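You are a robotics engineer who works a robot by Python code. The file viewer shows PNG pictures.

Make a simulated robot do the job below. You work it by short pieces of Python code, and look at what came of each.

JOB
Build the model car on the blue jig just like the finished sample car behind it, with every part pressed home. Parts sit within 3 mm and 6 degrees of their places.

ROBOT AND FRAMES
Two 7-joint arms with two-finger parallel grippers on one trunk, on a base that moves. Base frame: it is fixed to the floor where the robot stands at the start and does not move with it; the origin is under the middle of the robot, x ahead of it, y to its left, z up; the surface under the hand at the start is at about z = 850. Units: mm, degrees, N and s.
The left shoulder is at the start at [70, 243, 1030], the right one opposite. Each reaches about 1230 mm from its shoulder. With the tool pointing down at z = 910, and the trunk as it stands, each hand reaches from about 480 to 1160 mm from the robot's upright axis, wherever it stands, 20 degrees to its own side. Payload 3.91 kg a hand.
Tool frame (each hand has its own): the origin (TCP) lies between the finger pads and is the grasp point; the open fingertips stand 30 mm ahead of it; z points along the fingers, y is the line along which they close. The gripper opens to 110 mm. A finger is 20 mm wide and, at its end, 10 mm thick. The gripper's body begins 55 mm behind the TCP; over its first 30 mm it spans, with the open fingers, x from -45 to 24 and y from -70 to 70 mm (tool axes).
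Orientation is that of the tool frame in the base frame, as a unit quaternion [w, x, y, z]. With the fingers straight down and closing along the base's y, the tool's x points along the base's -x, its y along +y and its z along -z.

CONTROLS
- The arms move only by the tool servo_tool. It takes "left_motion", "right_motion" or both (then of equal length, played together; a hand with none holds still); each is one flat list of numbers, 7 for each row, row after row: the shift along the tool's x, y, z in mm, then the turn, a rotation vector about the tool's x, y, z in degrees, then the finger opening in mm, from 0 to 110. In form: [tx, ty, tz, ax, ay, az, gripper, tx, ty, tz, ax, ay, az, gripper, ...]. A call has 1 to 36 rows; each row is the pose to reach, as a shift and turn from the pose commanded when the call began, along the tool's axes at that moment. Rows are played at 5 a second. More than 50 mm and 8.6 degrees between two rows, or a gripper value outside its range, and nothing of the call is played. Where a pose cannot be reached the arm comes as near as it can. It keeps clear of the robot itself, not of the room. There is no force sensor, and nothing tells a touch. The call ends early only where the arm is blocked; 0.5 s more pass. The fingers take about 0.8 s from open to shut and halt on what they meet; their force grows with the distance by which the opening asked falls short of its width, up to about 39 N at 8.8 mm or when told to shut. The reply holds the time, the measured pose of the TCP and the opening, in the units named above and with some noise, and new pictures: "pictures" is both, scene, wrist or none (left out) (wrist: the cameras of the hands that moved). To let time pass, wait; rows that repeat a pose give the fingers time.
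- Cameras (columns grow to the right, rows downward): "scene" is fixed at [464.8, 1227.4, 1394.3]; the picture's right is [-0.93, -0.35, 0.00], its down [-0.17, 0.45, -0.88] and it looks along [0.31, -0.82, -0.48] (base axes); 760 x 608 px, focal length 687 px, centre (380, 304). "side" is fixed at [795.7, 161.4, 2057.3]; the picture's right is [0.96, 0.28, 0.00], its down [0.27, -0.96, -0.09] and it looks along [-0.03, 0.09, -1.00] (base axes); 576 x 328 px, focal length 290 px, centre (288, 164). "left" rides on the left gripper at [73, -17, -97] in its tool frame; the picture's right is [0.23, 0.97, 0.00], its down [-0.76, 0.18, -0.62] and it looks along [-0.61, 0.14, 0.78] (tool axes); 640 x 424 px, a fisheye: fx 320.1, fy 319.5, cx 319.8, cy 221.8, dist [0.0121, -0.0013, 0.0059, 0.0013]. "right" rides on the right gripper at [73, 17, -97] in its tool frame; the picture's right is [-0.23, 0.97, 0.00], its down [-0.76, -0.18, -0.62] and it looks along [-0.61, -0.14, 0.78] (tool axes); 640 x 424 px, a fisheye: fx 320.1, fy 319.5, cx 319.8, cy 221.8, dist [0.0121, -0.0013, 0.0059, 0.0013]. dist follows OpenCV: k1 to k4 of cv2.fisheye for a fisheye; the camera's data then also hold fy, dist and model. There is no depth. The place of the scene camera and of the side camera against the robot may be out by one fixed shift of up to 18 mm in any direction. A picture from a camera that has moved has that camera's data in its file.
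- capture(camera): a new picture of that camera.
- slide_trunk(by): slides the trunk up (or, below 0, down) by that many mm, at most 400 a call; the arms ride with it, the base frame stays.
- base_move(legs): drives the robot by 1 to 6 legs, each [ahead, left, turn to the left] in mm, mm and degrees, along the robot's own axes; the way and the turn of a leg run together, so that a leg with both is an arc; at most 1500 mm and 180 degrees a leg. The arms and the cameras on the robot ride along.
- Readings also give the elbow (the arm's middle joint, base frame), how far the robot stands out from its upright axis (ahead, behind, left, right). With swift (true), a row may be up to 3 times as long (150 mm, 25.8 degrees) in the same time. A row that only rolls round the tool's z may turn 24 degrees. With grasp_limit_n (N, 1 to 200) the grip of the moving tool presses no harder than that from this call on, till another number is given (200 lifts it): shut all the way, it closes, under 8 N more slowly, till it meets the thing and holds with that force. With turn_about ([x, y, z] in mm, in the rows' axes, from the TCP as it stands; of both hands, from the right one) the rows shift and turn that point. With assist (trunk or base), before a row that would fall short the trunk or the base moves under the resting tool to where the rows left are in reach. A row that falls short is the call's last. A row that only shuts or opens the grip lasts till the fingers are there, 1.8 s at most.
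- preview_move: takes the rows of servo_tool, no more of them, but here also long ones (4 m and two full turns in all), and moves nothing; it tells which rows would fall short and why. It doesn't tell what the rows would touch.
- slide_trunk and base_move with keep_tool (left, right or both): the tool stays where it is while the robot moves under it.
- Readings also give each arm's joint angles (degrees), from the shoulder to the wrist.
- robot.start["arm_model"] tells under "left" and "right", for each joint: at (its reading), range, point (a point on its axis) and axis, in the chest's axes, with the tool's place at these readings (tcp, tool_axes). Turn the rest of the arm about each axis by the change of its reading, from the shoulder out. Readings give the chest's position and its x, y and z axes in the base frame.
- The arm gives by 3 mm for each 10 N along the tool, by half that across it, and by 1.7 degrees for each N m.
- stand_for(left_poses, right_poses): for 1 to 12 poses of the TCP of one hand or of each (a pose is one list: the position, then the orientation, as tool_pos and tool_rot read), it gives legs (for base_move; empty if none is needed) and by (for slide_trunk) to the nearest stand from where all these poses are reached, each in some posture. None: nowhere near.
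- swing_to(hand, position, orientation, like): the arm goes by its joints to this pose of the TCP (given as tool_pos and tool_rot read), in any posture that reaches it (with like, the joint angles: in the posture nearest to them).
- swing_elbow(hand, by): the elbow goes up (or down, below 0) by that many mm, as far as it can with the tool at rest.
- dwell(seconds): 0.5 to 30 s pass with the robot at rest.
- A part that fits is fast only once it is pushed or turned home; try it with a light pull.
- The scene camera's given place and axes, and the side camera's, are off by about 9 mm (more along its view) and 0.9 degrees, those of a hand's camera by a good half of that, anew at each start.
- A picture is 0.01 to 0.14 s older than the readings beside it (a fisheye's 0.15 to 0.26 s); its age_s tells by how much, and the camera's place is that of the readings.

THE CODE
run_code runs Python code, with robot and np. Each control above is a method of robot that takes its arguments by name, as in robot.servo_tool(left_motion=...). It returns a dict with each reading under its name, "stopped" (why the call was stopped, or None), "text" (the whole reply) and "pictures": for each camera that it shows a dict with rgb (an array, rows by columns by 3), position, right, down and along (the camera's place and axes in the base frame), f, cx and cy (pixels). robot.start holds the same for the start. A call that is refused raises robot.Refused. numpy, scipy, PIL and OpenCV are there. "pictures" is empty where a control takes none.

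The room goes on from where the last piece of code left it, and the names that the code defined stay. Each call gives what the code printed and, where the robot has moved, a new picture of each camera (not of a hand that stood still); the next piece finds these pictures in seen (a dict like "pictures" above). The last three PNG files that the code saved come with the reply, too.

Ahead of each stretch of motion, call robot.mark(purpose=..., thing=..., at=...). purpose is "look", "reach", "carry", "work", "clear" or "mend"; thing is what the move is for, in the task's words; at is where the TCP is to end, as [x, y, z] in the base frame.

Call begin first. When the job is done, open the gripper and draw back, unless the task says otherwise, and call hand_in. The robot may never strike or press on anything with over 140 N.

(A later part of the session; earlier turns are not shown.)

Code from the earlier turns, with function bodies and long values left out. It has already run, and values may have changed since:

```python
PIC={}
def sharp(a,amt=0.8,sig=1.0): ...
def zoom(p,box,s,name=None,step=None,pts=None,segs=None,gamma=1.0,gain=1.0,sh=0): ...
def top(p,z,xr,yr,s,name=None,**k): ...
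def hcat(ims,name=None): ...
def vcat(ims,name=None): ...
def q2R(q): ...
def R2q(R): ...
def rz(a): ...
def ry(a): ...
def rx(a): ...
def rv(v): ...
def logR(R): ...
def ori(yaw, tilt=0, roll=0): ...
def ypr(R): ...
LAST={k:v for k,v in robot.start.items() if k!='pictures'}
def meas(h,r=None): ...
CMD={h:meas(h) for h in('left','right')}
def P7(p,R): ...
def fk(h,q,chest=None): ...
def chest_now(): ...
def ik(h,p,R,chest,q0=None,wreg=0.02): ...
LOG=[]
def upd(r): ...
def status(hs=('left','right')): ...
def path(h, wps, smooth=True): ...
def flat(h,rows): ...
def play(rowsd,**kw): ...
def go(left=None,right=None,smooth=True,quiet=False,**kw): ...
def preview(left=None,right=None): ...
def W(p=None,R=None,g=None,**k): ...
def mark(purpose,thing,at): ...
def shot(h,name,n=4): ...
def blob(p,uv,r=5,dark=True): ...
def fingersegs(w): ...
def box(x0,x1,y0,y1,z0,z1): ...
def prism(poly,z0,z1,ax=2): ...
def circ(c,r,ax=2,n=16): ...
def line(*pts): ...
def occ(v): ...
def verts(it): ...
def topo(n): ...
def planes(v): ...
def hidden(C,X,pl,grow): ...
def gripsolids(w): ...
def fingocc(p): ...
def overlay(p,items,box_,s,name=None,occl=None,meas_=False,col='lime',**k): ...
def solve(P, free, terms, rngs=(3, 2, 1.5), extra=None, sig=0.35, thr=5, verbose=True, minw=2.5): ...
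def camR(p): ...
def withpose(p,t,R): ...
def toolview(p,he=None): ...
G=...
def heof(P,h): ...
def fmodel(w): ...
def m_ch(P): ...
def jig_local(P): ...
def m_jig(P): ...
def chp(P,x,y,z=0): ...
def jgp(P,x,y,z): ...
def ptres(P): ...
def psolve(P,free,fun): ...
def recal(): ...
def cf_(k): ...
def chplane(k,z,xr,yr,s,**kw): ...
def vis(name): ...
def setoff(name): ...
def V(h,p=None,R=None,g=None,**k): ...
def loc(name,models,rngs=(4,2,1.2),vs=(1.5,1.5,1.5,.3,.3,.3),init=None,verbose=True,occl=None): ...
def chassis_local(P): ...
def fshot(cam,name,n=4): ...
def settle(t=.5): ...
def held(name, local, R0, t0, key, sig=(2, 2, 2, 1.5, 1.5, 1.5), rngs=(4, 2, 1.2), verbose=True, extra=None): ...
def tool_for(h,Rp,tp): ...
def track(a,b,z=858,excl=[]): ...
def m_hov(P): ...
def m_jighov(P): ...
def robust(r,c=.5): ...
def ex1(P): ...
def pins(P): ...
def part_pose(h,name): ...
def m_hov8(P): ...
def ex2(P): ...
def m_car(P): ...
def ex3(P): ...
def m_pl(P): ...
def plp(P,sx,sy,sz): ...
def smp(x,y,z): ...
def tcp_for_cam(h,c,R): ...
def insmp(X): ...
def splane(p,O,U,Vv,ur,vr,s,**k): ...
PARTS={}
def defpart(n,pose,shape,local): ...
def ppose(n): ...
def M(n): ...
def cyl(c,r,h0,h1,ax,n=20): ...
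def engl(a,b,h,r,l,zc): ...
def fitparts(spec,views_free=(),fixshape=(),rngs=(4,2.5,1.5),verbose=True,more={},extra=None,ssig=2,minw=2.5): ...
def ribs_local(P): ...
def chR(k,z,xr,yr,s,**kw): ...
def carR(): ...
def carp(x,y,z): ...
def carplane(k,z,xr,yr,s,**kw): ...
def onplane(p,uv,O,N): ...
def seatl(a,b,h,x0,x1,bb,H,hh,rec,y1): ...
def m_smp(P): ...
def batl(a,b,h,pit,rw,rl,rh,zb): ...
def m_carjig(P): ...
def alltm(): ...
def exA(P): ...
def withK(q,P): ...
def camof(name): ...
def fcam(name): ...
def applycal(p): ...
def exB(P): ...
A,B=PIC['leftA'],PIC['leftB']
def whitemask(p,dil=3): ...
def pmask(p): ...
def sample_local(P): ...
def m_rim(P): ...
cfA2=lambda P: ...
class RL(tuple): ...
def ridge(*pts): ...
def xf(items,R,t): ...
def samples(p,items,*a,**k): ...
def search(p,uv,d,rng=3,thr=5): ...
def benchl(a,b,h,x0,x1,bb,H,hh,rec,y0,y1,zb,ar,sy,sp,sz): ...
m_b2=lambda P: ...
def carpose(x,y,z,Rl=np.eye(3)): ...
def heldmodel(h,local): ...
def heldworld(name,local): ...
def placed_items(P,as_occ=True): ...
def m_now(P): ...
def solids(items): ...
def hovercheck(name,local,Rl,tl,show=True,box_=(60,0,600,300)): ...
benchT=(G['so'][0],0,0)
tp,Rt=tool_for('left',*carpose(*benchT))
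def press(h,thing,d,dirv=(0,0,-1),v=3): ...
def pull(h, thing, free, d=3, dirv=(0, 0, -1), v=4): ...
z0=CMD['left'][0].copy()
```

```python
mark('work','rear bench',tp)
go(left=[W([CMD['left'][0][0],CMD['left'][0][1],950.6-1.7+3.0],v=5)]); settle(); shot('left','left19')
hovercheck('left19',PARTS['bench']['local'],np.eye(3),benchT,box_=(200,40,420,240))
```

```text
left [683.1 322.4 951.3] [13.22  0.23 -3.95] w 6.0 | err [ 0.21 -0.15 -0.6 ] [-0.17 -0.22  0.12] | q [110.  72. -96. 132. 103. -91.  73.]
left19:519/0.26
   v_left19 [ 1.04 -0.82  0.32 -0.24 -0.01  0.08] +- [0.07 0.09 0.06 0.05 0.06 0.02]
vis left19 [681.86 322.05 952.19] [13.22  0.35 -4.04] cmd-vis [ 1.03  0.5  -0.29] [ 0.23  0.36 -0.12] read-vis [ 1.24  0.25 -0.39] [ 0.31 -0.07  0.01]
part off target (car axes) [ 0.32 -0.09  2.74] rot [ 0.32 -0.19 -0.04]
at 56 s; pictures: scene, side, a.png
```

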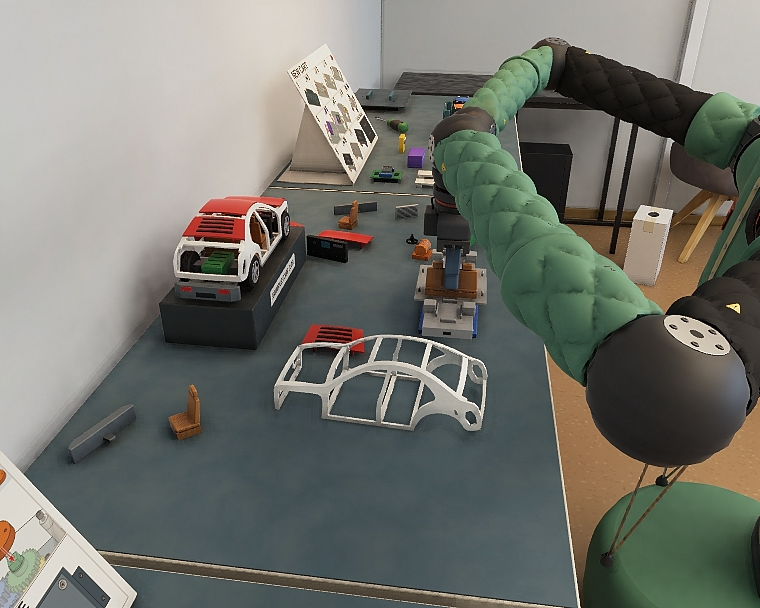

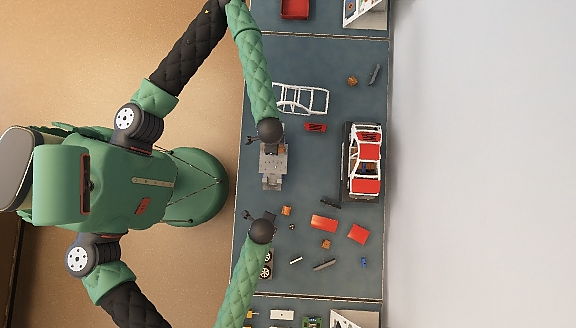

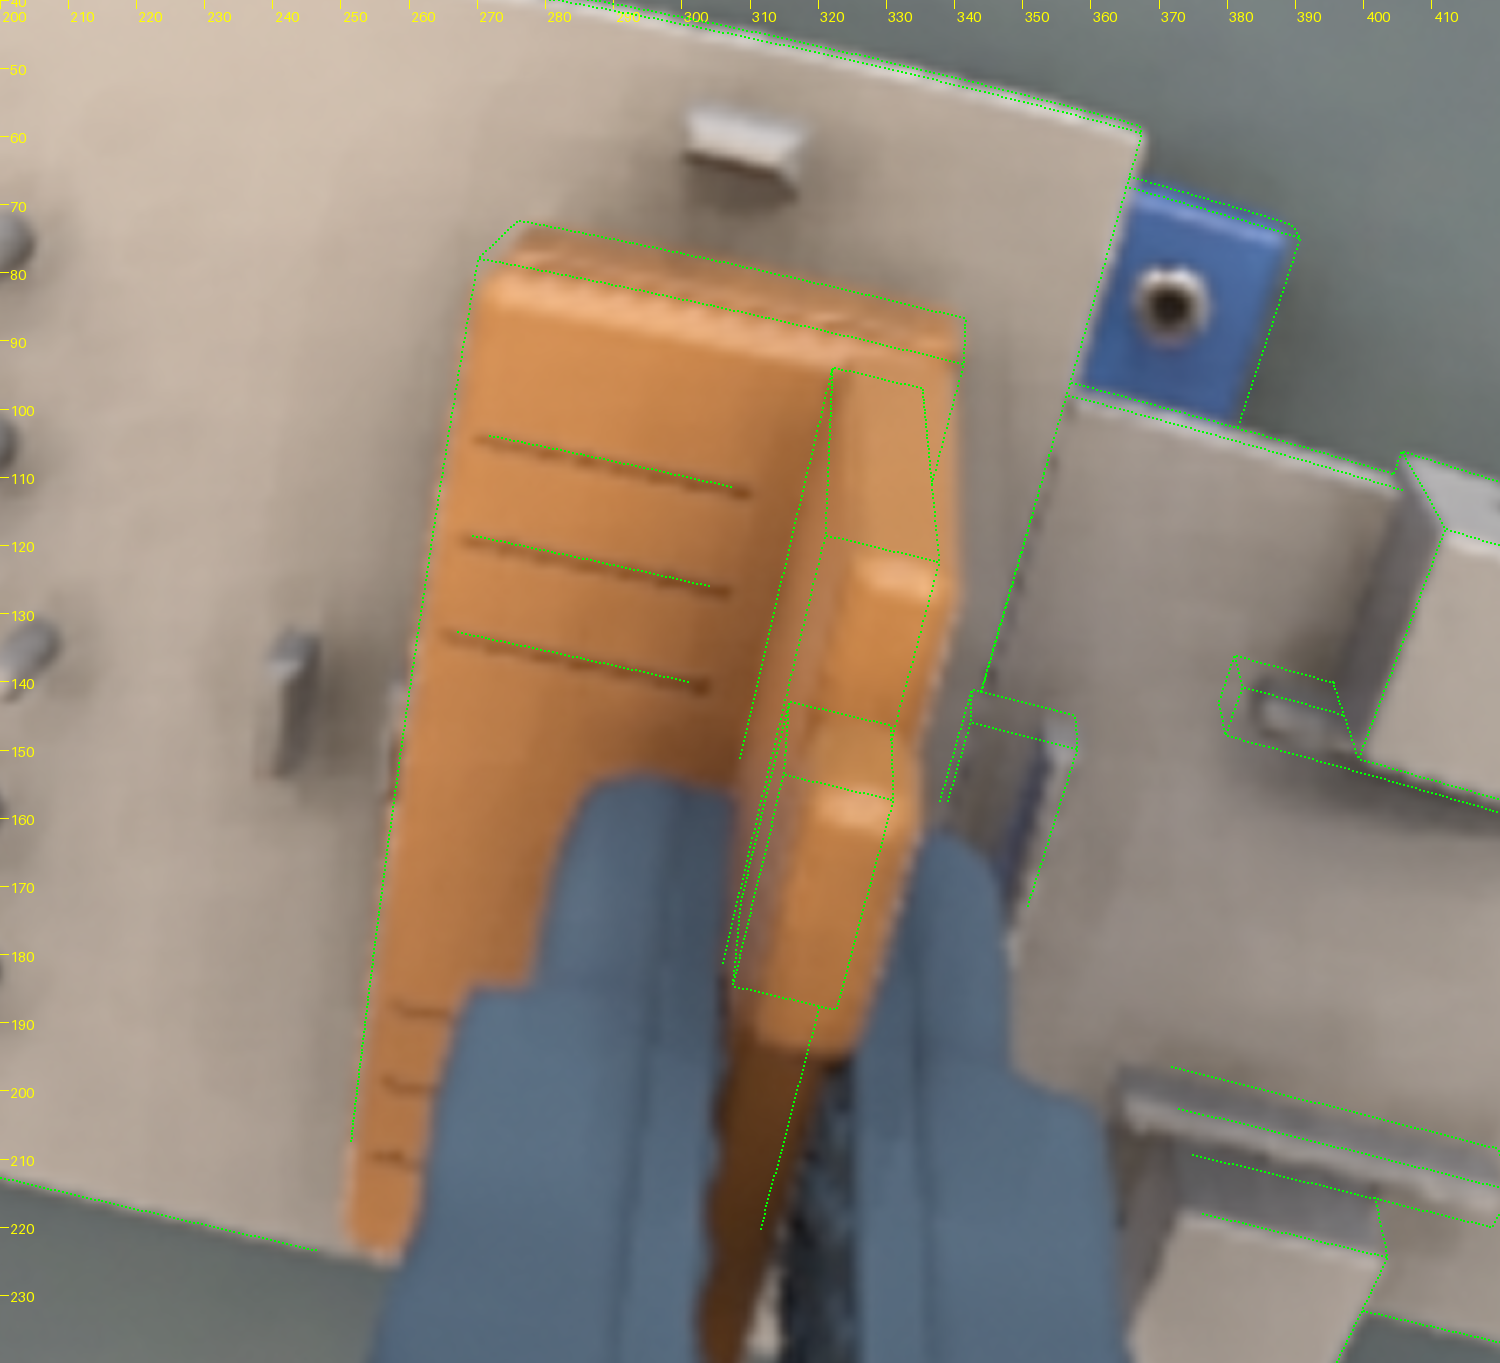

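```python
a,b=track('left9','left10',excl=[(45,15,565,270)]); d=b-a
print(np.c_[a,d][np.argsort(a[:,0])][::4])
vcat([zoom(PIC[k],(180,140,400,195),6.5,gamma=.8) for k in('left8','left9','left10')],'a.png')
for l in LOG[-14:]: print(l['time_s'],l['left_tool_pos'],l['left_joint angles'],l['chest position'],l['chest axes'][2])
```

```text
[[ 11.5  185.5    0.45  -0.16]
 [ 20.5  147.5    0.45   0.05]
 [ 27.5  189.5   -0.16  -0.69]
 [567.5  283.5    0.39   0.2 ]
 [585.5  161.5    0.4    0.38]
 [593.5  201.5    0.31   1.01]
 [599.5  147.5    0.44   0.4 ]
 [610.5  263.5    0.21   0.07]
 [620.5  210.5    0.04   0.32]
 [624.5  186.5    0.03   0.09]]
46.2 [682.1, 322.3, 965.1] [111.5, 71.3, -96.7, 131.0, 104.8, -92.0, 73.6] [134.5, 2.1, 1028.3] [0.0084, 0.0025, 1.0]
46.7 [682.3, 322.3, 965.1] [111.5, 71.3, -96.7, 130.9, 104.8, -92.0, 73.6] [134.6, 2.1, 1028.3] [0.0084, 0.0025, 1.0]
48.3 [683.8, 321.5, 951.0] [110.2, 71.5, -97.1, 131.3, 103.3, -91.1, 73.1] [134.6, 1.7, 1028.1] [0.0084, 0.0022, 1.0]
48.8 [683.5, 321.7, 951.0] [110.2, 71.7, -97.0, 131.4, 103.3, -90.9, 73.0] [135.0, 1.9, 1029.5] [0.0084, 0.0019, 1.0]
49.7 [683.3, 321.7, 950.8] [110.0, 71.7, -96.9, 131.3, 103.2, -90.8, 72.9] [133.9, 1.0, 1029.0] [0.0075, 0.0014, 1.0]
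50.2 [683.3, 321.8, 950.8] [109.9, 71.8, -96.9, 131.3, 103.3, -90.8, 72.8] [133.5, 0.8, 1028.9] [0.0071, 0.0012, 1.0]
51.3 [685.0, 321.8, 952.3] [110.0, 71.7, -96.6, 131.3, 103.5, -91.1, 73.0] [134.3, 2.1, 1027.6] [0.0087, 0.002, 1.0]
51.8 [684.9, 321.8, 952.5] [110.0, 71.7, -96.6, 131.4, 103.4, -91.1, 73.0] [134.2, 2.1, 1027.8] [0.0087, 0.002, 1.0]
52.9 [684.6, 322.2, 952.2] [109.6, 71.8, -96.5, 131.4, 103.1, -90.9, 73.0] [134.7, 2.4, 1028.8] [0.0077, 0.0014, 1.0]
53.3 [684.5, 322.3, 952.1] [109.5, 71.8, -96.5, 131.3, 103.1, -90.8, 72.9] [134.2, 2.1, 1028.8] [0.0072, 0.0011, 1.0]
53.7 [684.5, 322.2, 952.0] [109.4, 71.9, -96.4, 131.3, 103.0, -90.8, 72.9] [133.1, 0.2, 1028.4] [0.0067, 0.0008, 1.0]
54.2 [684.5, 322.2, 952.0] [109.4, 71.9, -96.4, 131.3, 102.9, -90.8, 72.8] [132.9, 0.1, 1028.2] [0.0065, 0.0007, 1.0]
55.5 [683.1, 322.4, 951.3] [109.5, 71.7, -96.0, 131.5, 103.2, -91.3, 73.2] [135.3, 1.7, 1027.5] [0.009, 0.0021, 1.0]
56.0 [683.1, 322.3, 951.8] [109.5, 71.6, -96.0, 131.5, 103.2, -91.4, 73.3] [135.2, 1.9, 1027.8] [0.0089, 0.0023, 1.0]
at 56 s; pictures: a.png
```

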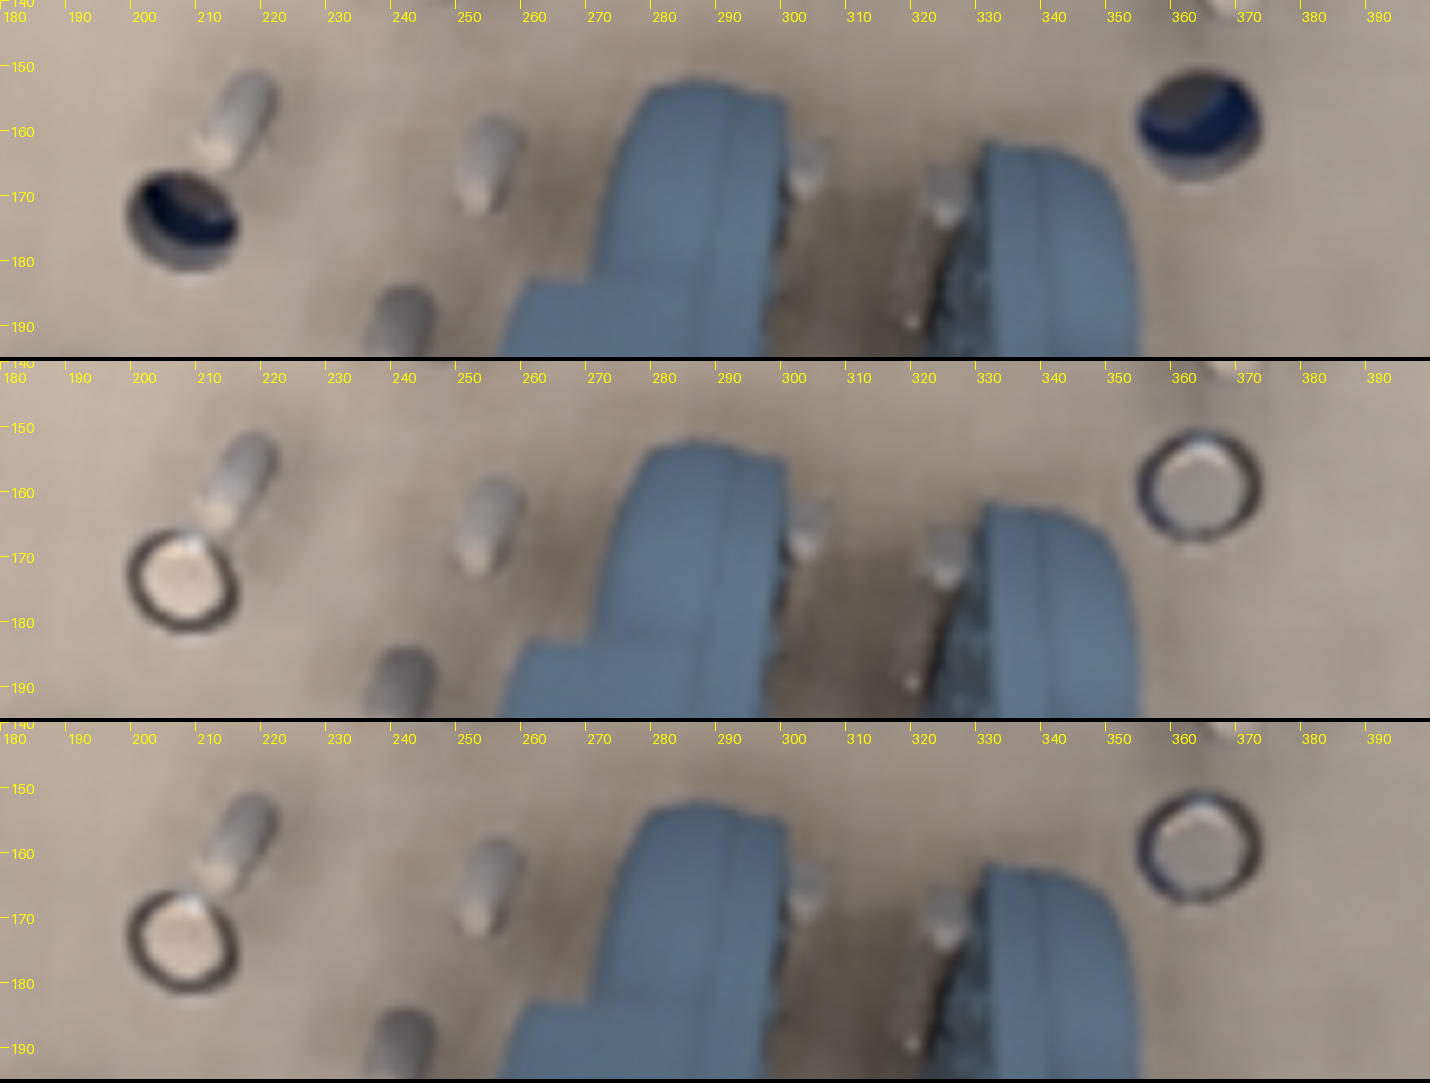

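```python
def fitplaced(name,local,tl,Rl=np.eye(3),sig=(.8,.8,1.5,.5,.5,.8),init=None,show=True,box_=(200,40,420,240),rngs=(3,2,1.3),doloc=True,occl_extra=[]):
    G['fp']=np.array(init if init is not None else np.zeros(6),float)
    def mf(P): return xf(xf(local(P),rv(P['fp'][3:])@Rl,np.array(tl,float)+P['fp'][:3]),carR(),G['car'][:3])
    if doloc: loc(name,[m_now],occl=solids(mf(G))+occl_extra,vs=(1.5,1.5,1.5,.15,.15,.2))
    solve(G,{'fp':(sig,0)},[(name,cf_(name),mf,fingocc(PIC[name])+solids(m_now(G))+occl_extra)],rngs)
    if show: return overlay(PIC[name],m_now(G)+mf(G),box_,1200/max(box_[2]-box_[0],box_[3]-box_[1]),'a.png',gamma=.75)
BL=PARTS['bench']['local']
for k,z in(('left18',1.1),('left19',2.7)): fitplaced(k,BL,benchT,init=[.3,-.1,z,0,0,0],sig=(.8,.8,3,.3,.3,.8),doloc=False,show=False)
mark('work','rear bench',tp-[0,0,4])
go(left=[W(g=10,n=2)],smooth=False); settle(); shot('left','left20')
fitplaced('left20',BL,benchT,init=[.3,-.1,2,0,0,0],sig=(.8,.8,3,.3,.3,.8),show=False)
go(left=[W(CMD['left'][0]-[0,0,16],v=3)]); settle(); shot('left','left21')
fitplaced('left21',BL,benchT,init=[.3,-.1,1,0,0,0],sig=(.8,.8,3,.3,.3,.8))
```

```text
left18:196/0.36
   fp [-0.04 -0.59  2.64 -0.15 -0.27  0.17] +- [0.11 0.14 0.42 0.19 0.18 0.14]
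left19:199/0.45
   fp [-0.05 -0.52  4.06 -0.18 -0.23  0.28] +- [0.11 0.14 0.42 0.17 0.18 0.14]
left [682.8 322.2 953.4] [13.32 -0.11 -3.91] w 9.3 | err [-0.09 -0.35  1.5 ] [-0.21  0.12  0.23] | q [110.  72. -97. 131. 104. -91.  73.]
left20:512/0.26
   v_left20 [ 1.87 -0.43 -0.21 -0.02  0.02  0.07] +- [0.07 0.09 0.07 0.05 0.07 0.03]
vis left20 [681.15 322.43 953.32] [13.29 -0.12 -3.89] cmd-vis [ 1.74  0.12 -1.42] [ 0.2  -0.13 -0.19] read-vis [ 1.65 -0.13  0.08] [-0.01 -0.01  0.03]
left20:226/0.38
   fp [ 0.47 -0.15  1.81 -0.23 -0.16 -0.44] +- [0.1  0.14 0.41 0.18 0.14 0.12]
left [683.2 322.9 947.6] [13.33  0.12 -3.94] w 10.0 | err [ 0.31  0.35 11.7 ] [-0.19 -0.11  0.23] | q [109.  72. -97. 132. 103. -90.  73.]
left21:523/0.25
   v_left21 [1.2  0.3  0.32 0.01 0.05 0.09] +- [0.06 0.08 0.06 0.04 0.06 0.02]
vis left21 [681.65 322.45 946.99] [13.35  0.16 -4.09] cmd-vis [  1.24   0.1  -11.09] [ 0.32  0.18 -0.26] read-vis [1.55 0.45 0.51] [ 0.14  0.08 -0.02]
left21:240/0.36
   fp [ 0.52 -0.15  1.6  -0.25 -0.14 -0.28] +- [0.1  0.13 0.37 0.17 0.13 0.12]
at 60 s; pictures: scene, left, side, a.png
```

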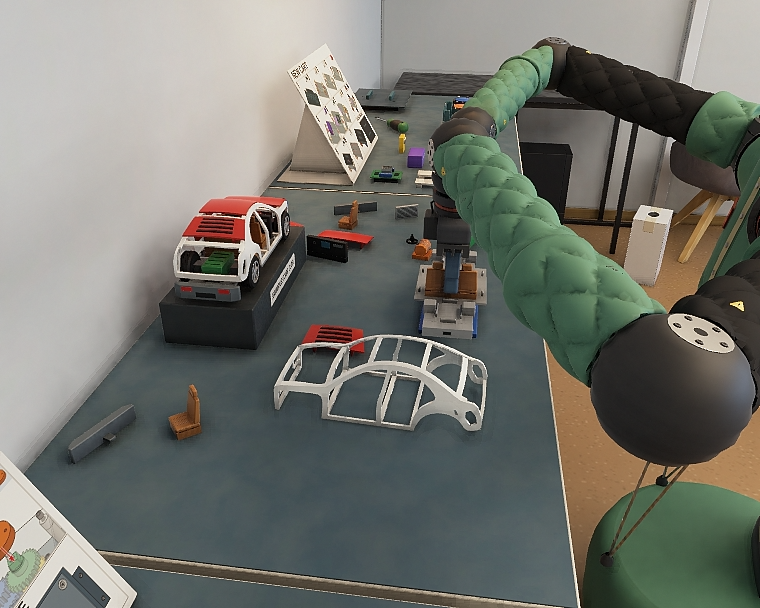

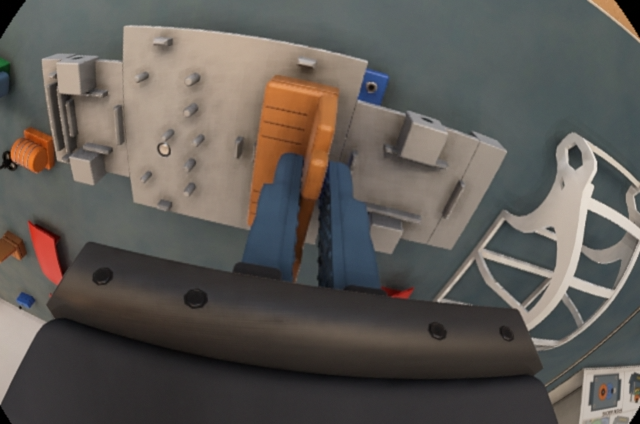

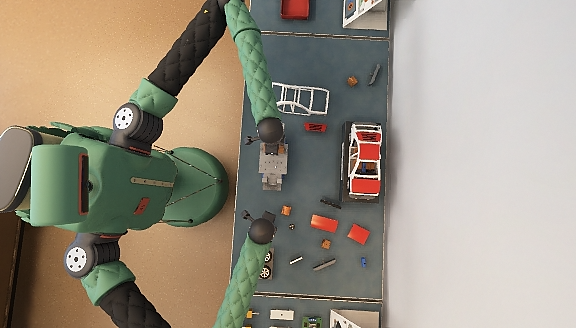

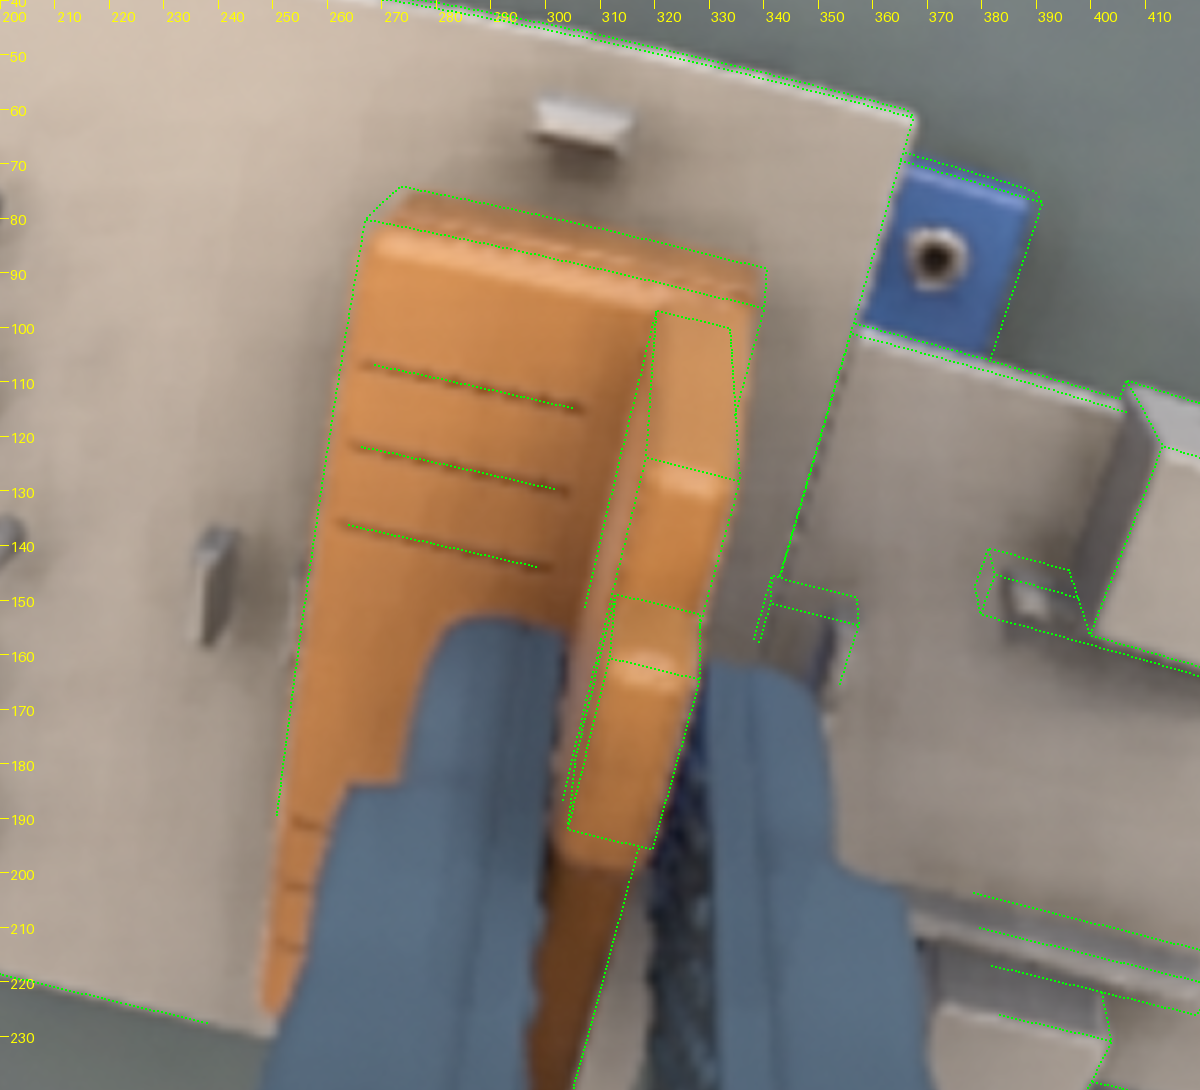

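```python
Ps={k:np.array(v).copy() for k,v in G.items()}
Ps['bz']=np.zeros(3); Ps['batz']=np.zeros(1)
def m_s2(P):
    s=chassis_local(P)[:9]+xf(BL(P),np.eye(3),np.array([P['so'][0],0,0])+P['bz'])+xf(PARTS['bat']['local'](P),np.eye(3),np.array([-97.2,0,P['batz'][0]]))+[occ(verts(i)) for i in solids(sample_local(P)[19:-6])]
    return xf(s,rz(P['smp'][3]),P['smp'][:3])
Ps['smp0']=Ps['smp'].copy()
solve(Ps,{'smp':[2,.01,2,.01],'bz':[1,.01,3],'batz':3},[('A',cf_('leftA'),m_s2,True)],rngs=(2,1.3))
print(Ps['smp']-Ps['smp0'])
overlay(A,m_s2(Ps),(400,0,520,100),12,'a.png',gamma=.5)
zoom(A,(400,0,520,100),12,'b.png',gamma=.5,sh=1)
s=fshot('scene','scene9',8); zoom(s,(410,250,492,320),14,'c.png',gamma=.8)
```

```text
A:274/0.63
   smp [1035.93  353.3   937.7   -76.68] +- [0.13 0.01 0.22 0.01]
   bz [ 0.44 -0.    1.46] +- [0.12 0.01 0.23]
   batz [1.39] +- [0.23]
[-0.58 -0.   -0.79  0.  ]
at 60 s; pictures: a.png, b.png, c.png
```

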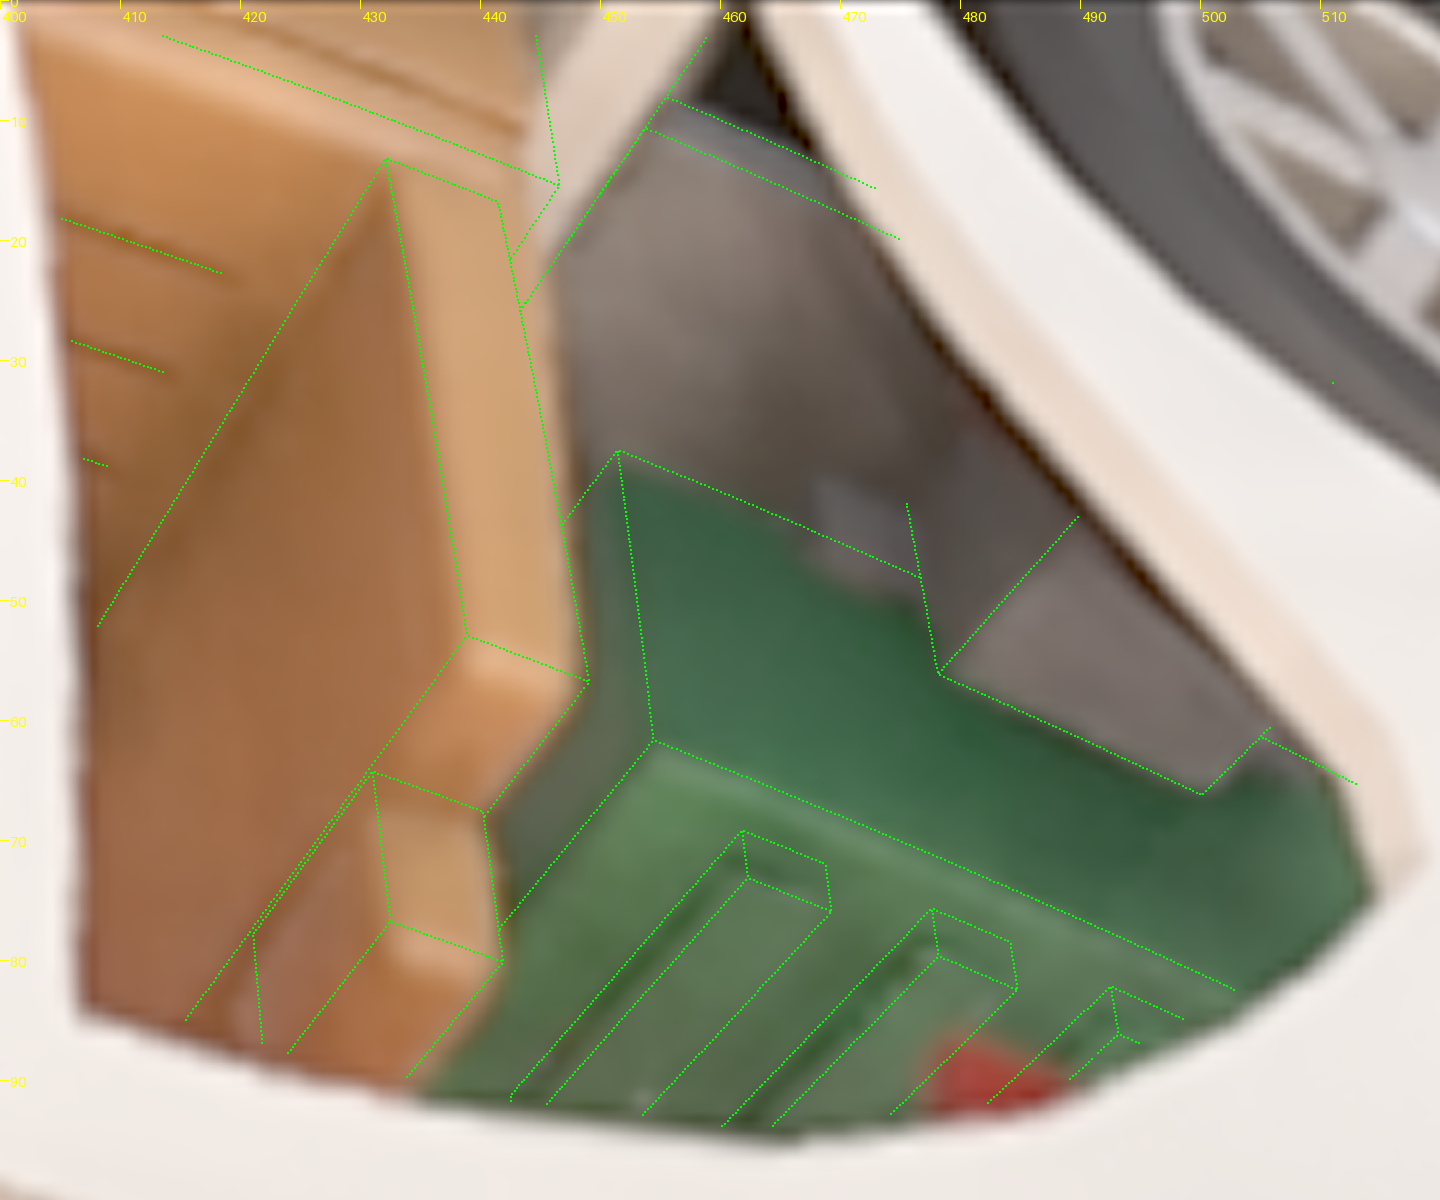

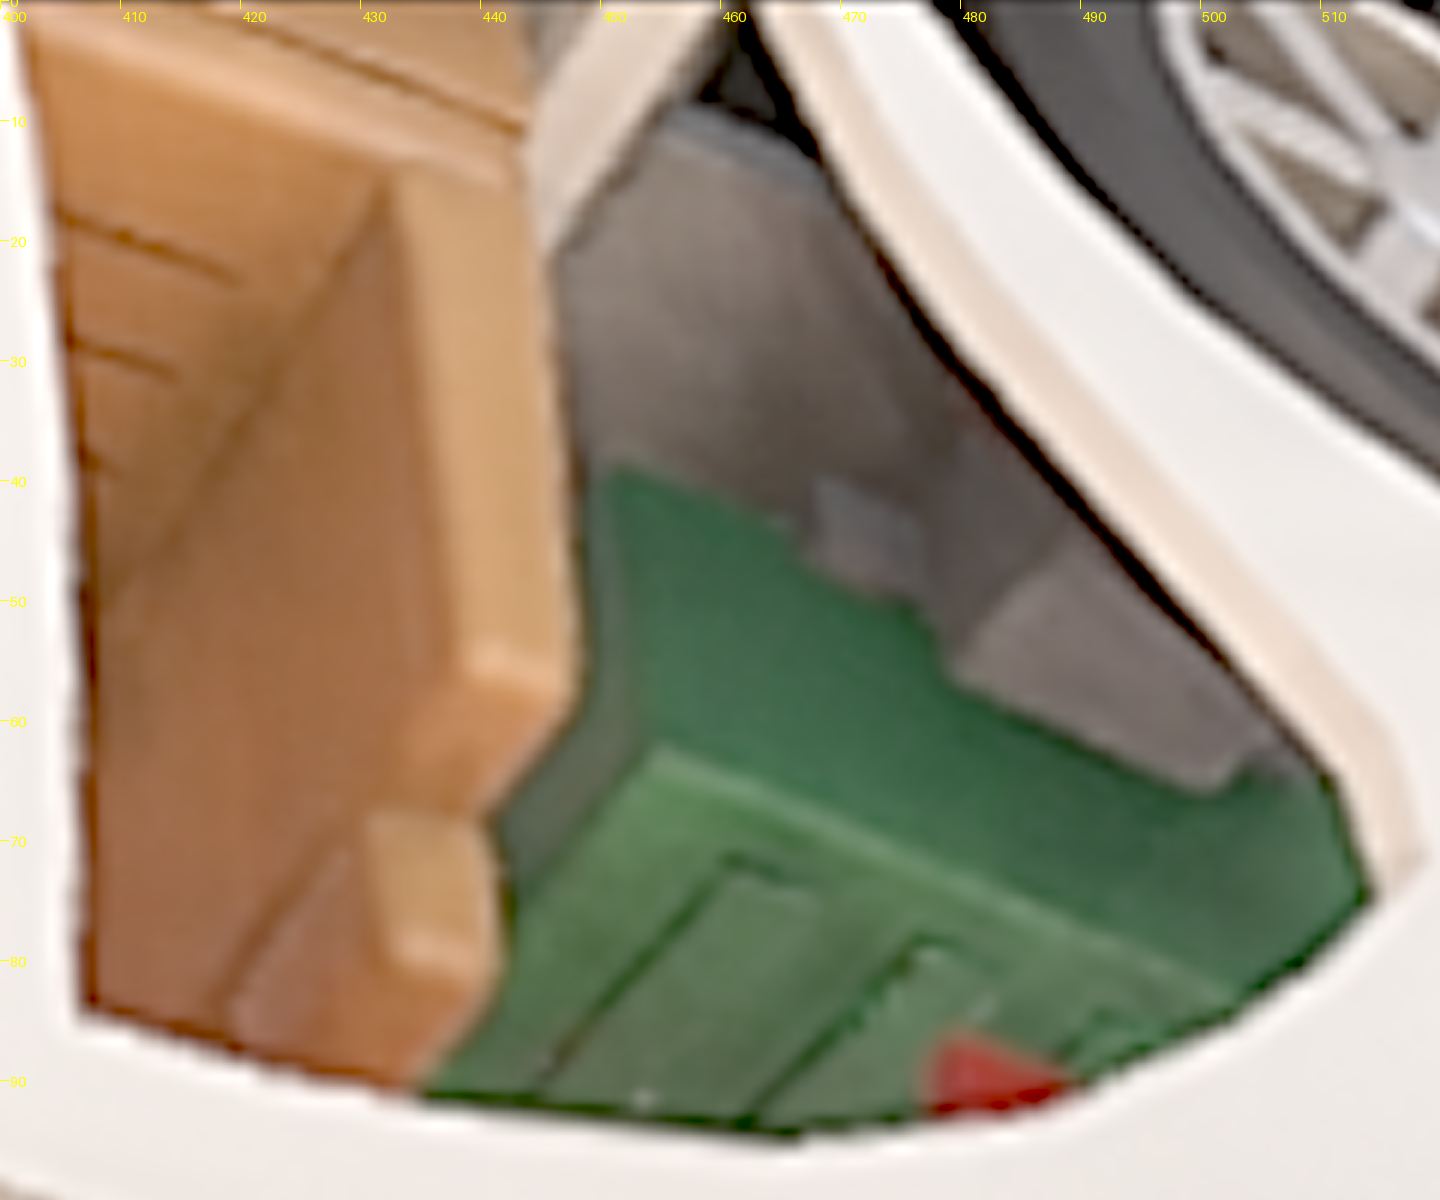

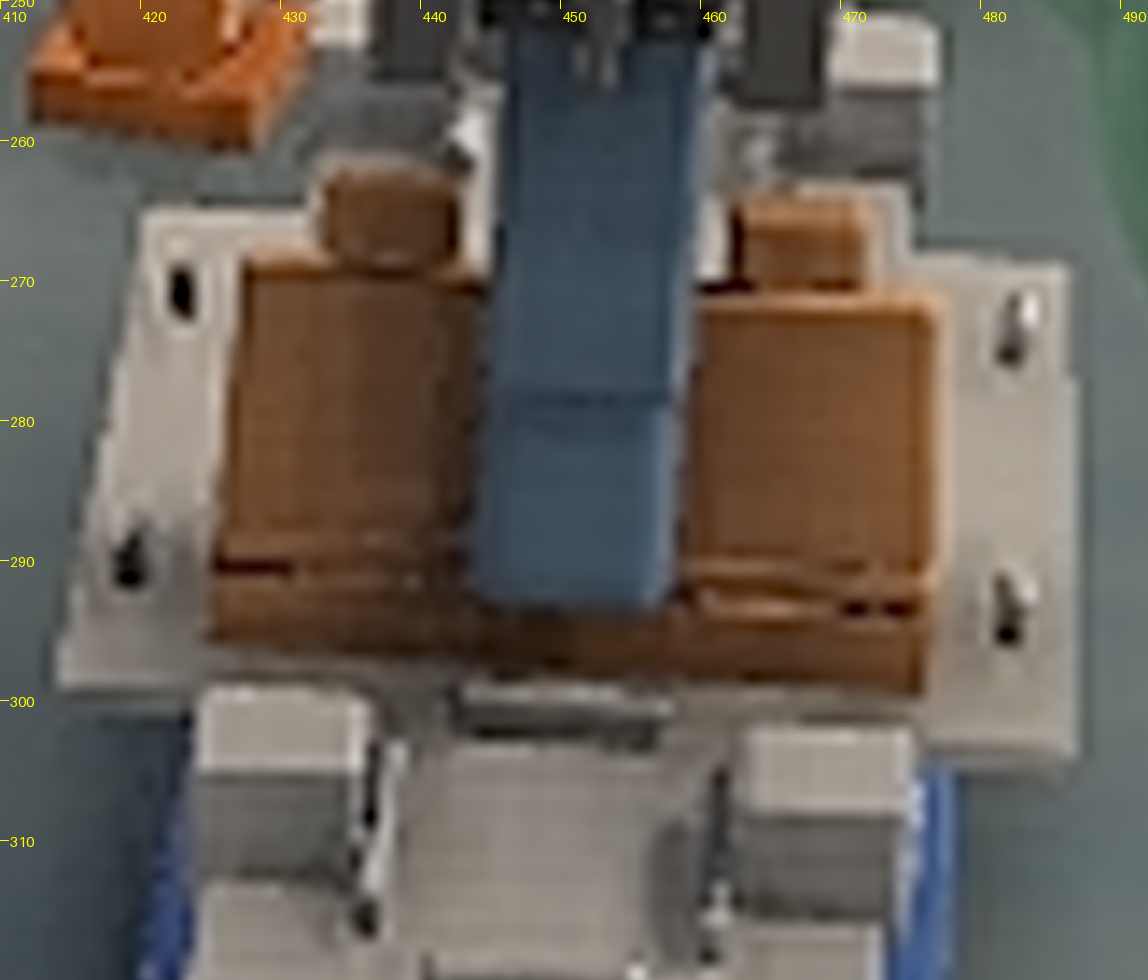

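```python
mark('work','rear bench',tp)
c=CMD['left'][0].copy(); c[:2]+=carR()[:2,0]*.3
go(left=[W([c[0],c[1],946.6],v=5)],quiet=True); go(left=[W(g=0)],quiet=True); settle(); shot('left','left22')
fitplaced('left22',BL,benchT,init=[.4,0,1.3,0,0,0],sig=(.8,.1,3,.3,.3,.8),show=False)
go(left=[W([c[0],c[1],951.2],v=2.5)],quiet=True); settle(); shot('left','left23')
fitplaced('left23',BL,benchT,init=[.4,0,3,0,0,0],sig=(.8,.1,3,.3,.3,.8),rngs=(4,2,1.3))
```

```text
left22:524/0.24
   v_left22 [ 1.29 -1.24  1.05 -0.04  0.08  0.02] +- [0.07 0.08 0.06 0.05 0.06 0.02]
vis left22 [681.49 322.08 949.09] [13.32  0.19 -4.25] cmd-vis [ 1.48  0.18 -2.49] [ 0.48  0.25 -0.22] read-vis [2.31 0.12 0.11] [0.08 0.   0.02]
left22:189/0.54
   fp [-0.1  -0.04  3.2  -0.    0.01  0.33] +- [0.1  0.09 0.31 0.19 0.18 0.16]
left23:524/0.26
   v_left23 [ 0.89  0.44 -0.39 -0.   -0.02  0.04] +- [0.07 0.09 0.06 0.05 0.06 0.02]
vis left23 [681.47 322.08 951.9 ] [13.32  0.16 -4.18] cmd-vis [ 1.49  0.18 -0.7 ] [ 0.41  0.21 -0.23] read-vis [2.03 0.42 0.2 ] [0.11 0.09 0.01]
left23:180/0.49
   fp [-0.18 -0.01  5.69 -0.09  0.33  0.61] +- [0.1  0.09 0.31 0.2  0.18 0.16]
at 63 s; pictures: scene, left, side, a.png
```

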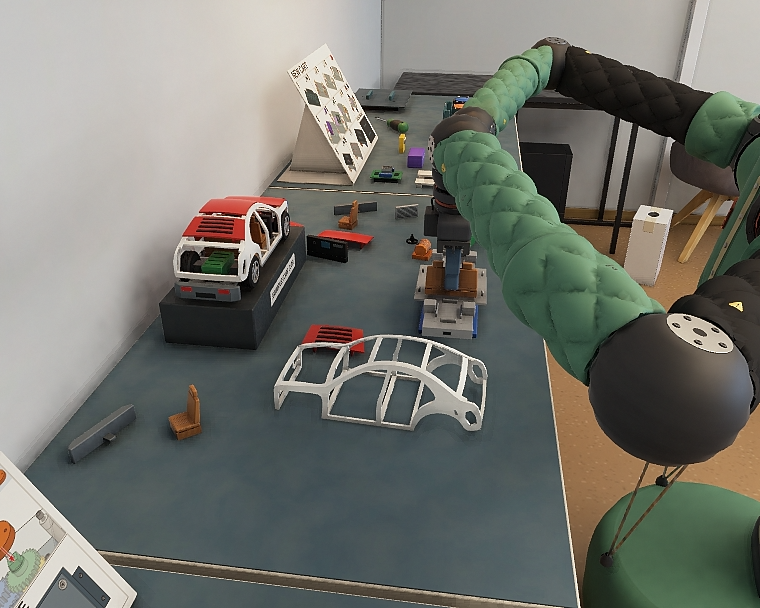

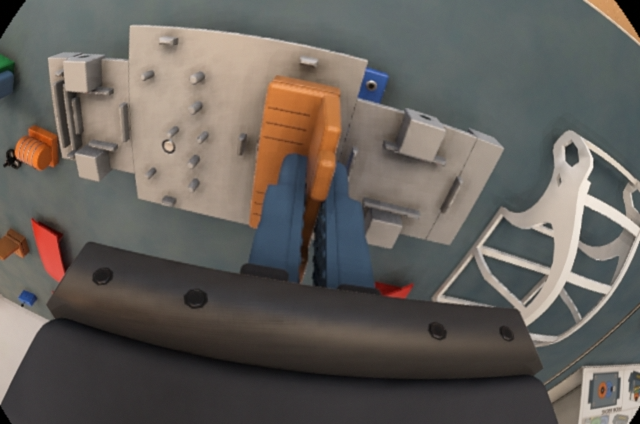

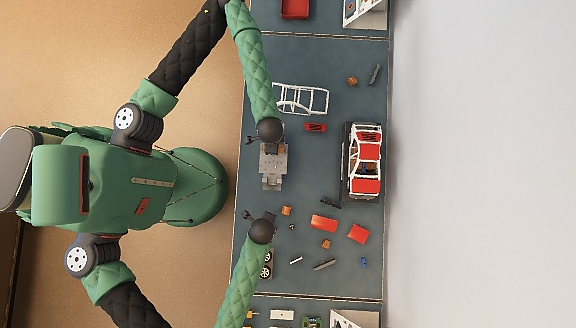

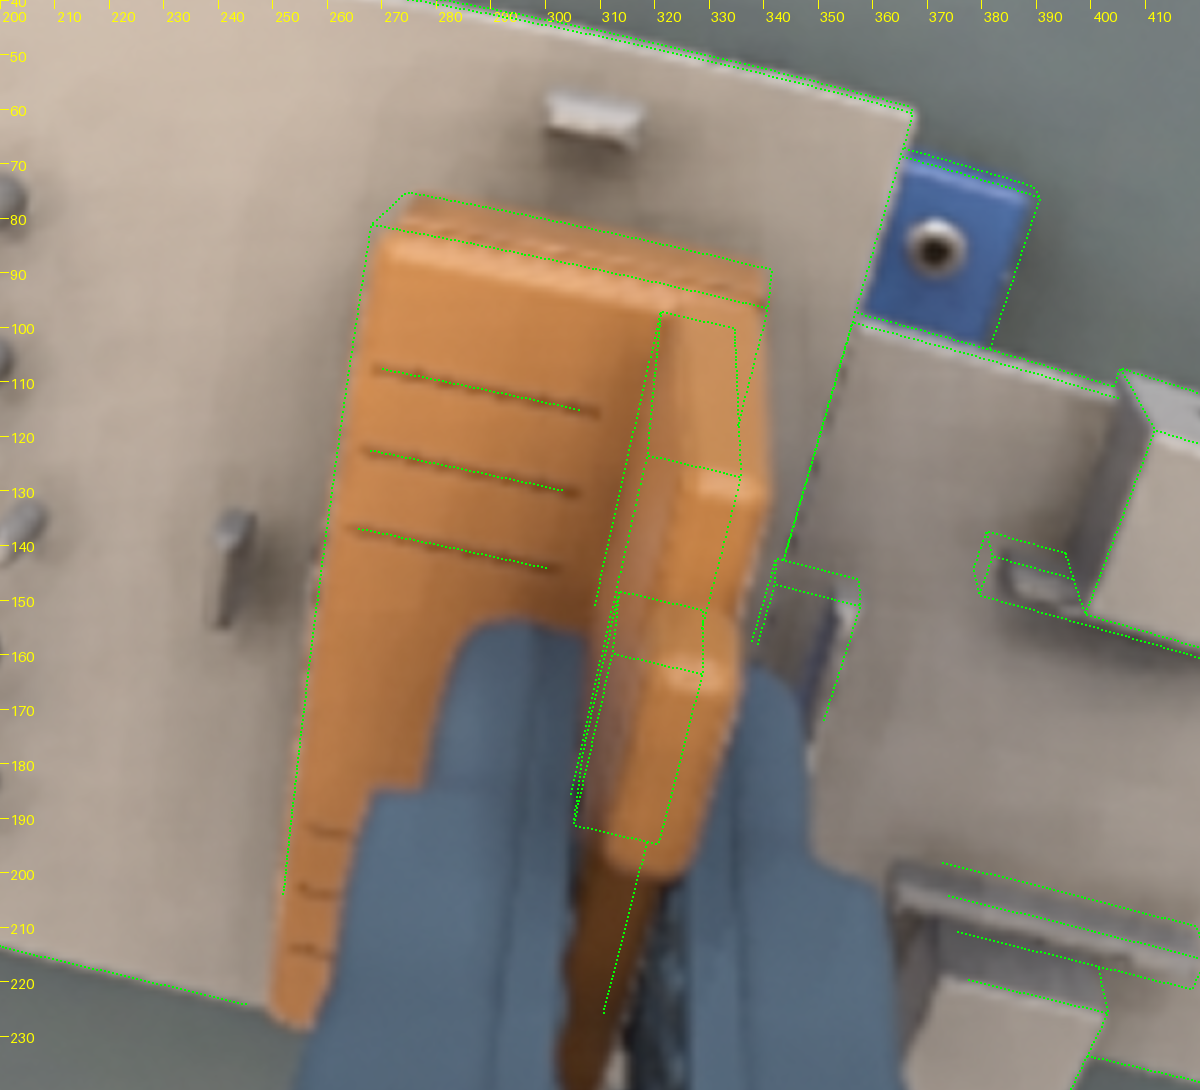

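```python
mark('work','rear bench',[c[0],c[1],947])
go(left=[W([c[0],c[1],947],v=3)],quiet=True); go(left=[W(g=10,n=2)],smooth=False,quiet=True)
go(left=[W([c[0],c[1],935.5],v=4)]); settle(); shot('left','left24')
fitplaced('left24',BL,benchT,init=[.4,0,1.3,0,0,0],sig=(.8,.1,3,.3,.3,.8),rngs=(4,2,1.3))
```

```text
left [683.1 321.4 947.3] [13.33  0.24 -3.84] w 10.2 | err [ 0.14 -0.86 11.8 ] [-0.06 -0.21  0.24] | q [109.  72. -96. 131. 103. -91.  73.]
left24:531/0.27
   v_left24 [ 0.85 -0.8   1.42 -0.02  0.03  0.05] +- [0.06 0.08 0.06 0.05 0.06 0.02]
vis left24 [681.73 322.47 947.  ] [13.34  0.16 -4.01] cmd-vis [  1.24  -0.21 -11.5 ] [ 0.25  0.16 -0.25] read-vis [ 1.37 -0.97  0.2 ] [-0.04 -0.07 -0.01]
left24:237/0.37
   fp [ 0.55  0.03  1.74 -0.19 -0.08 -0.34] +- [0.09 0.08 0.29 0.17 0.12 0.11]
at 66 s; pictures: scene, left, side, a.png
```

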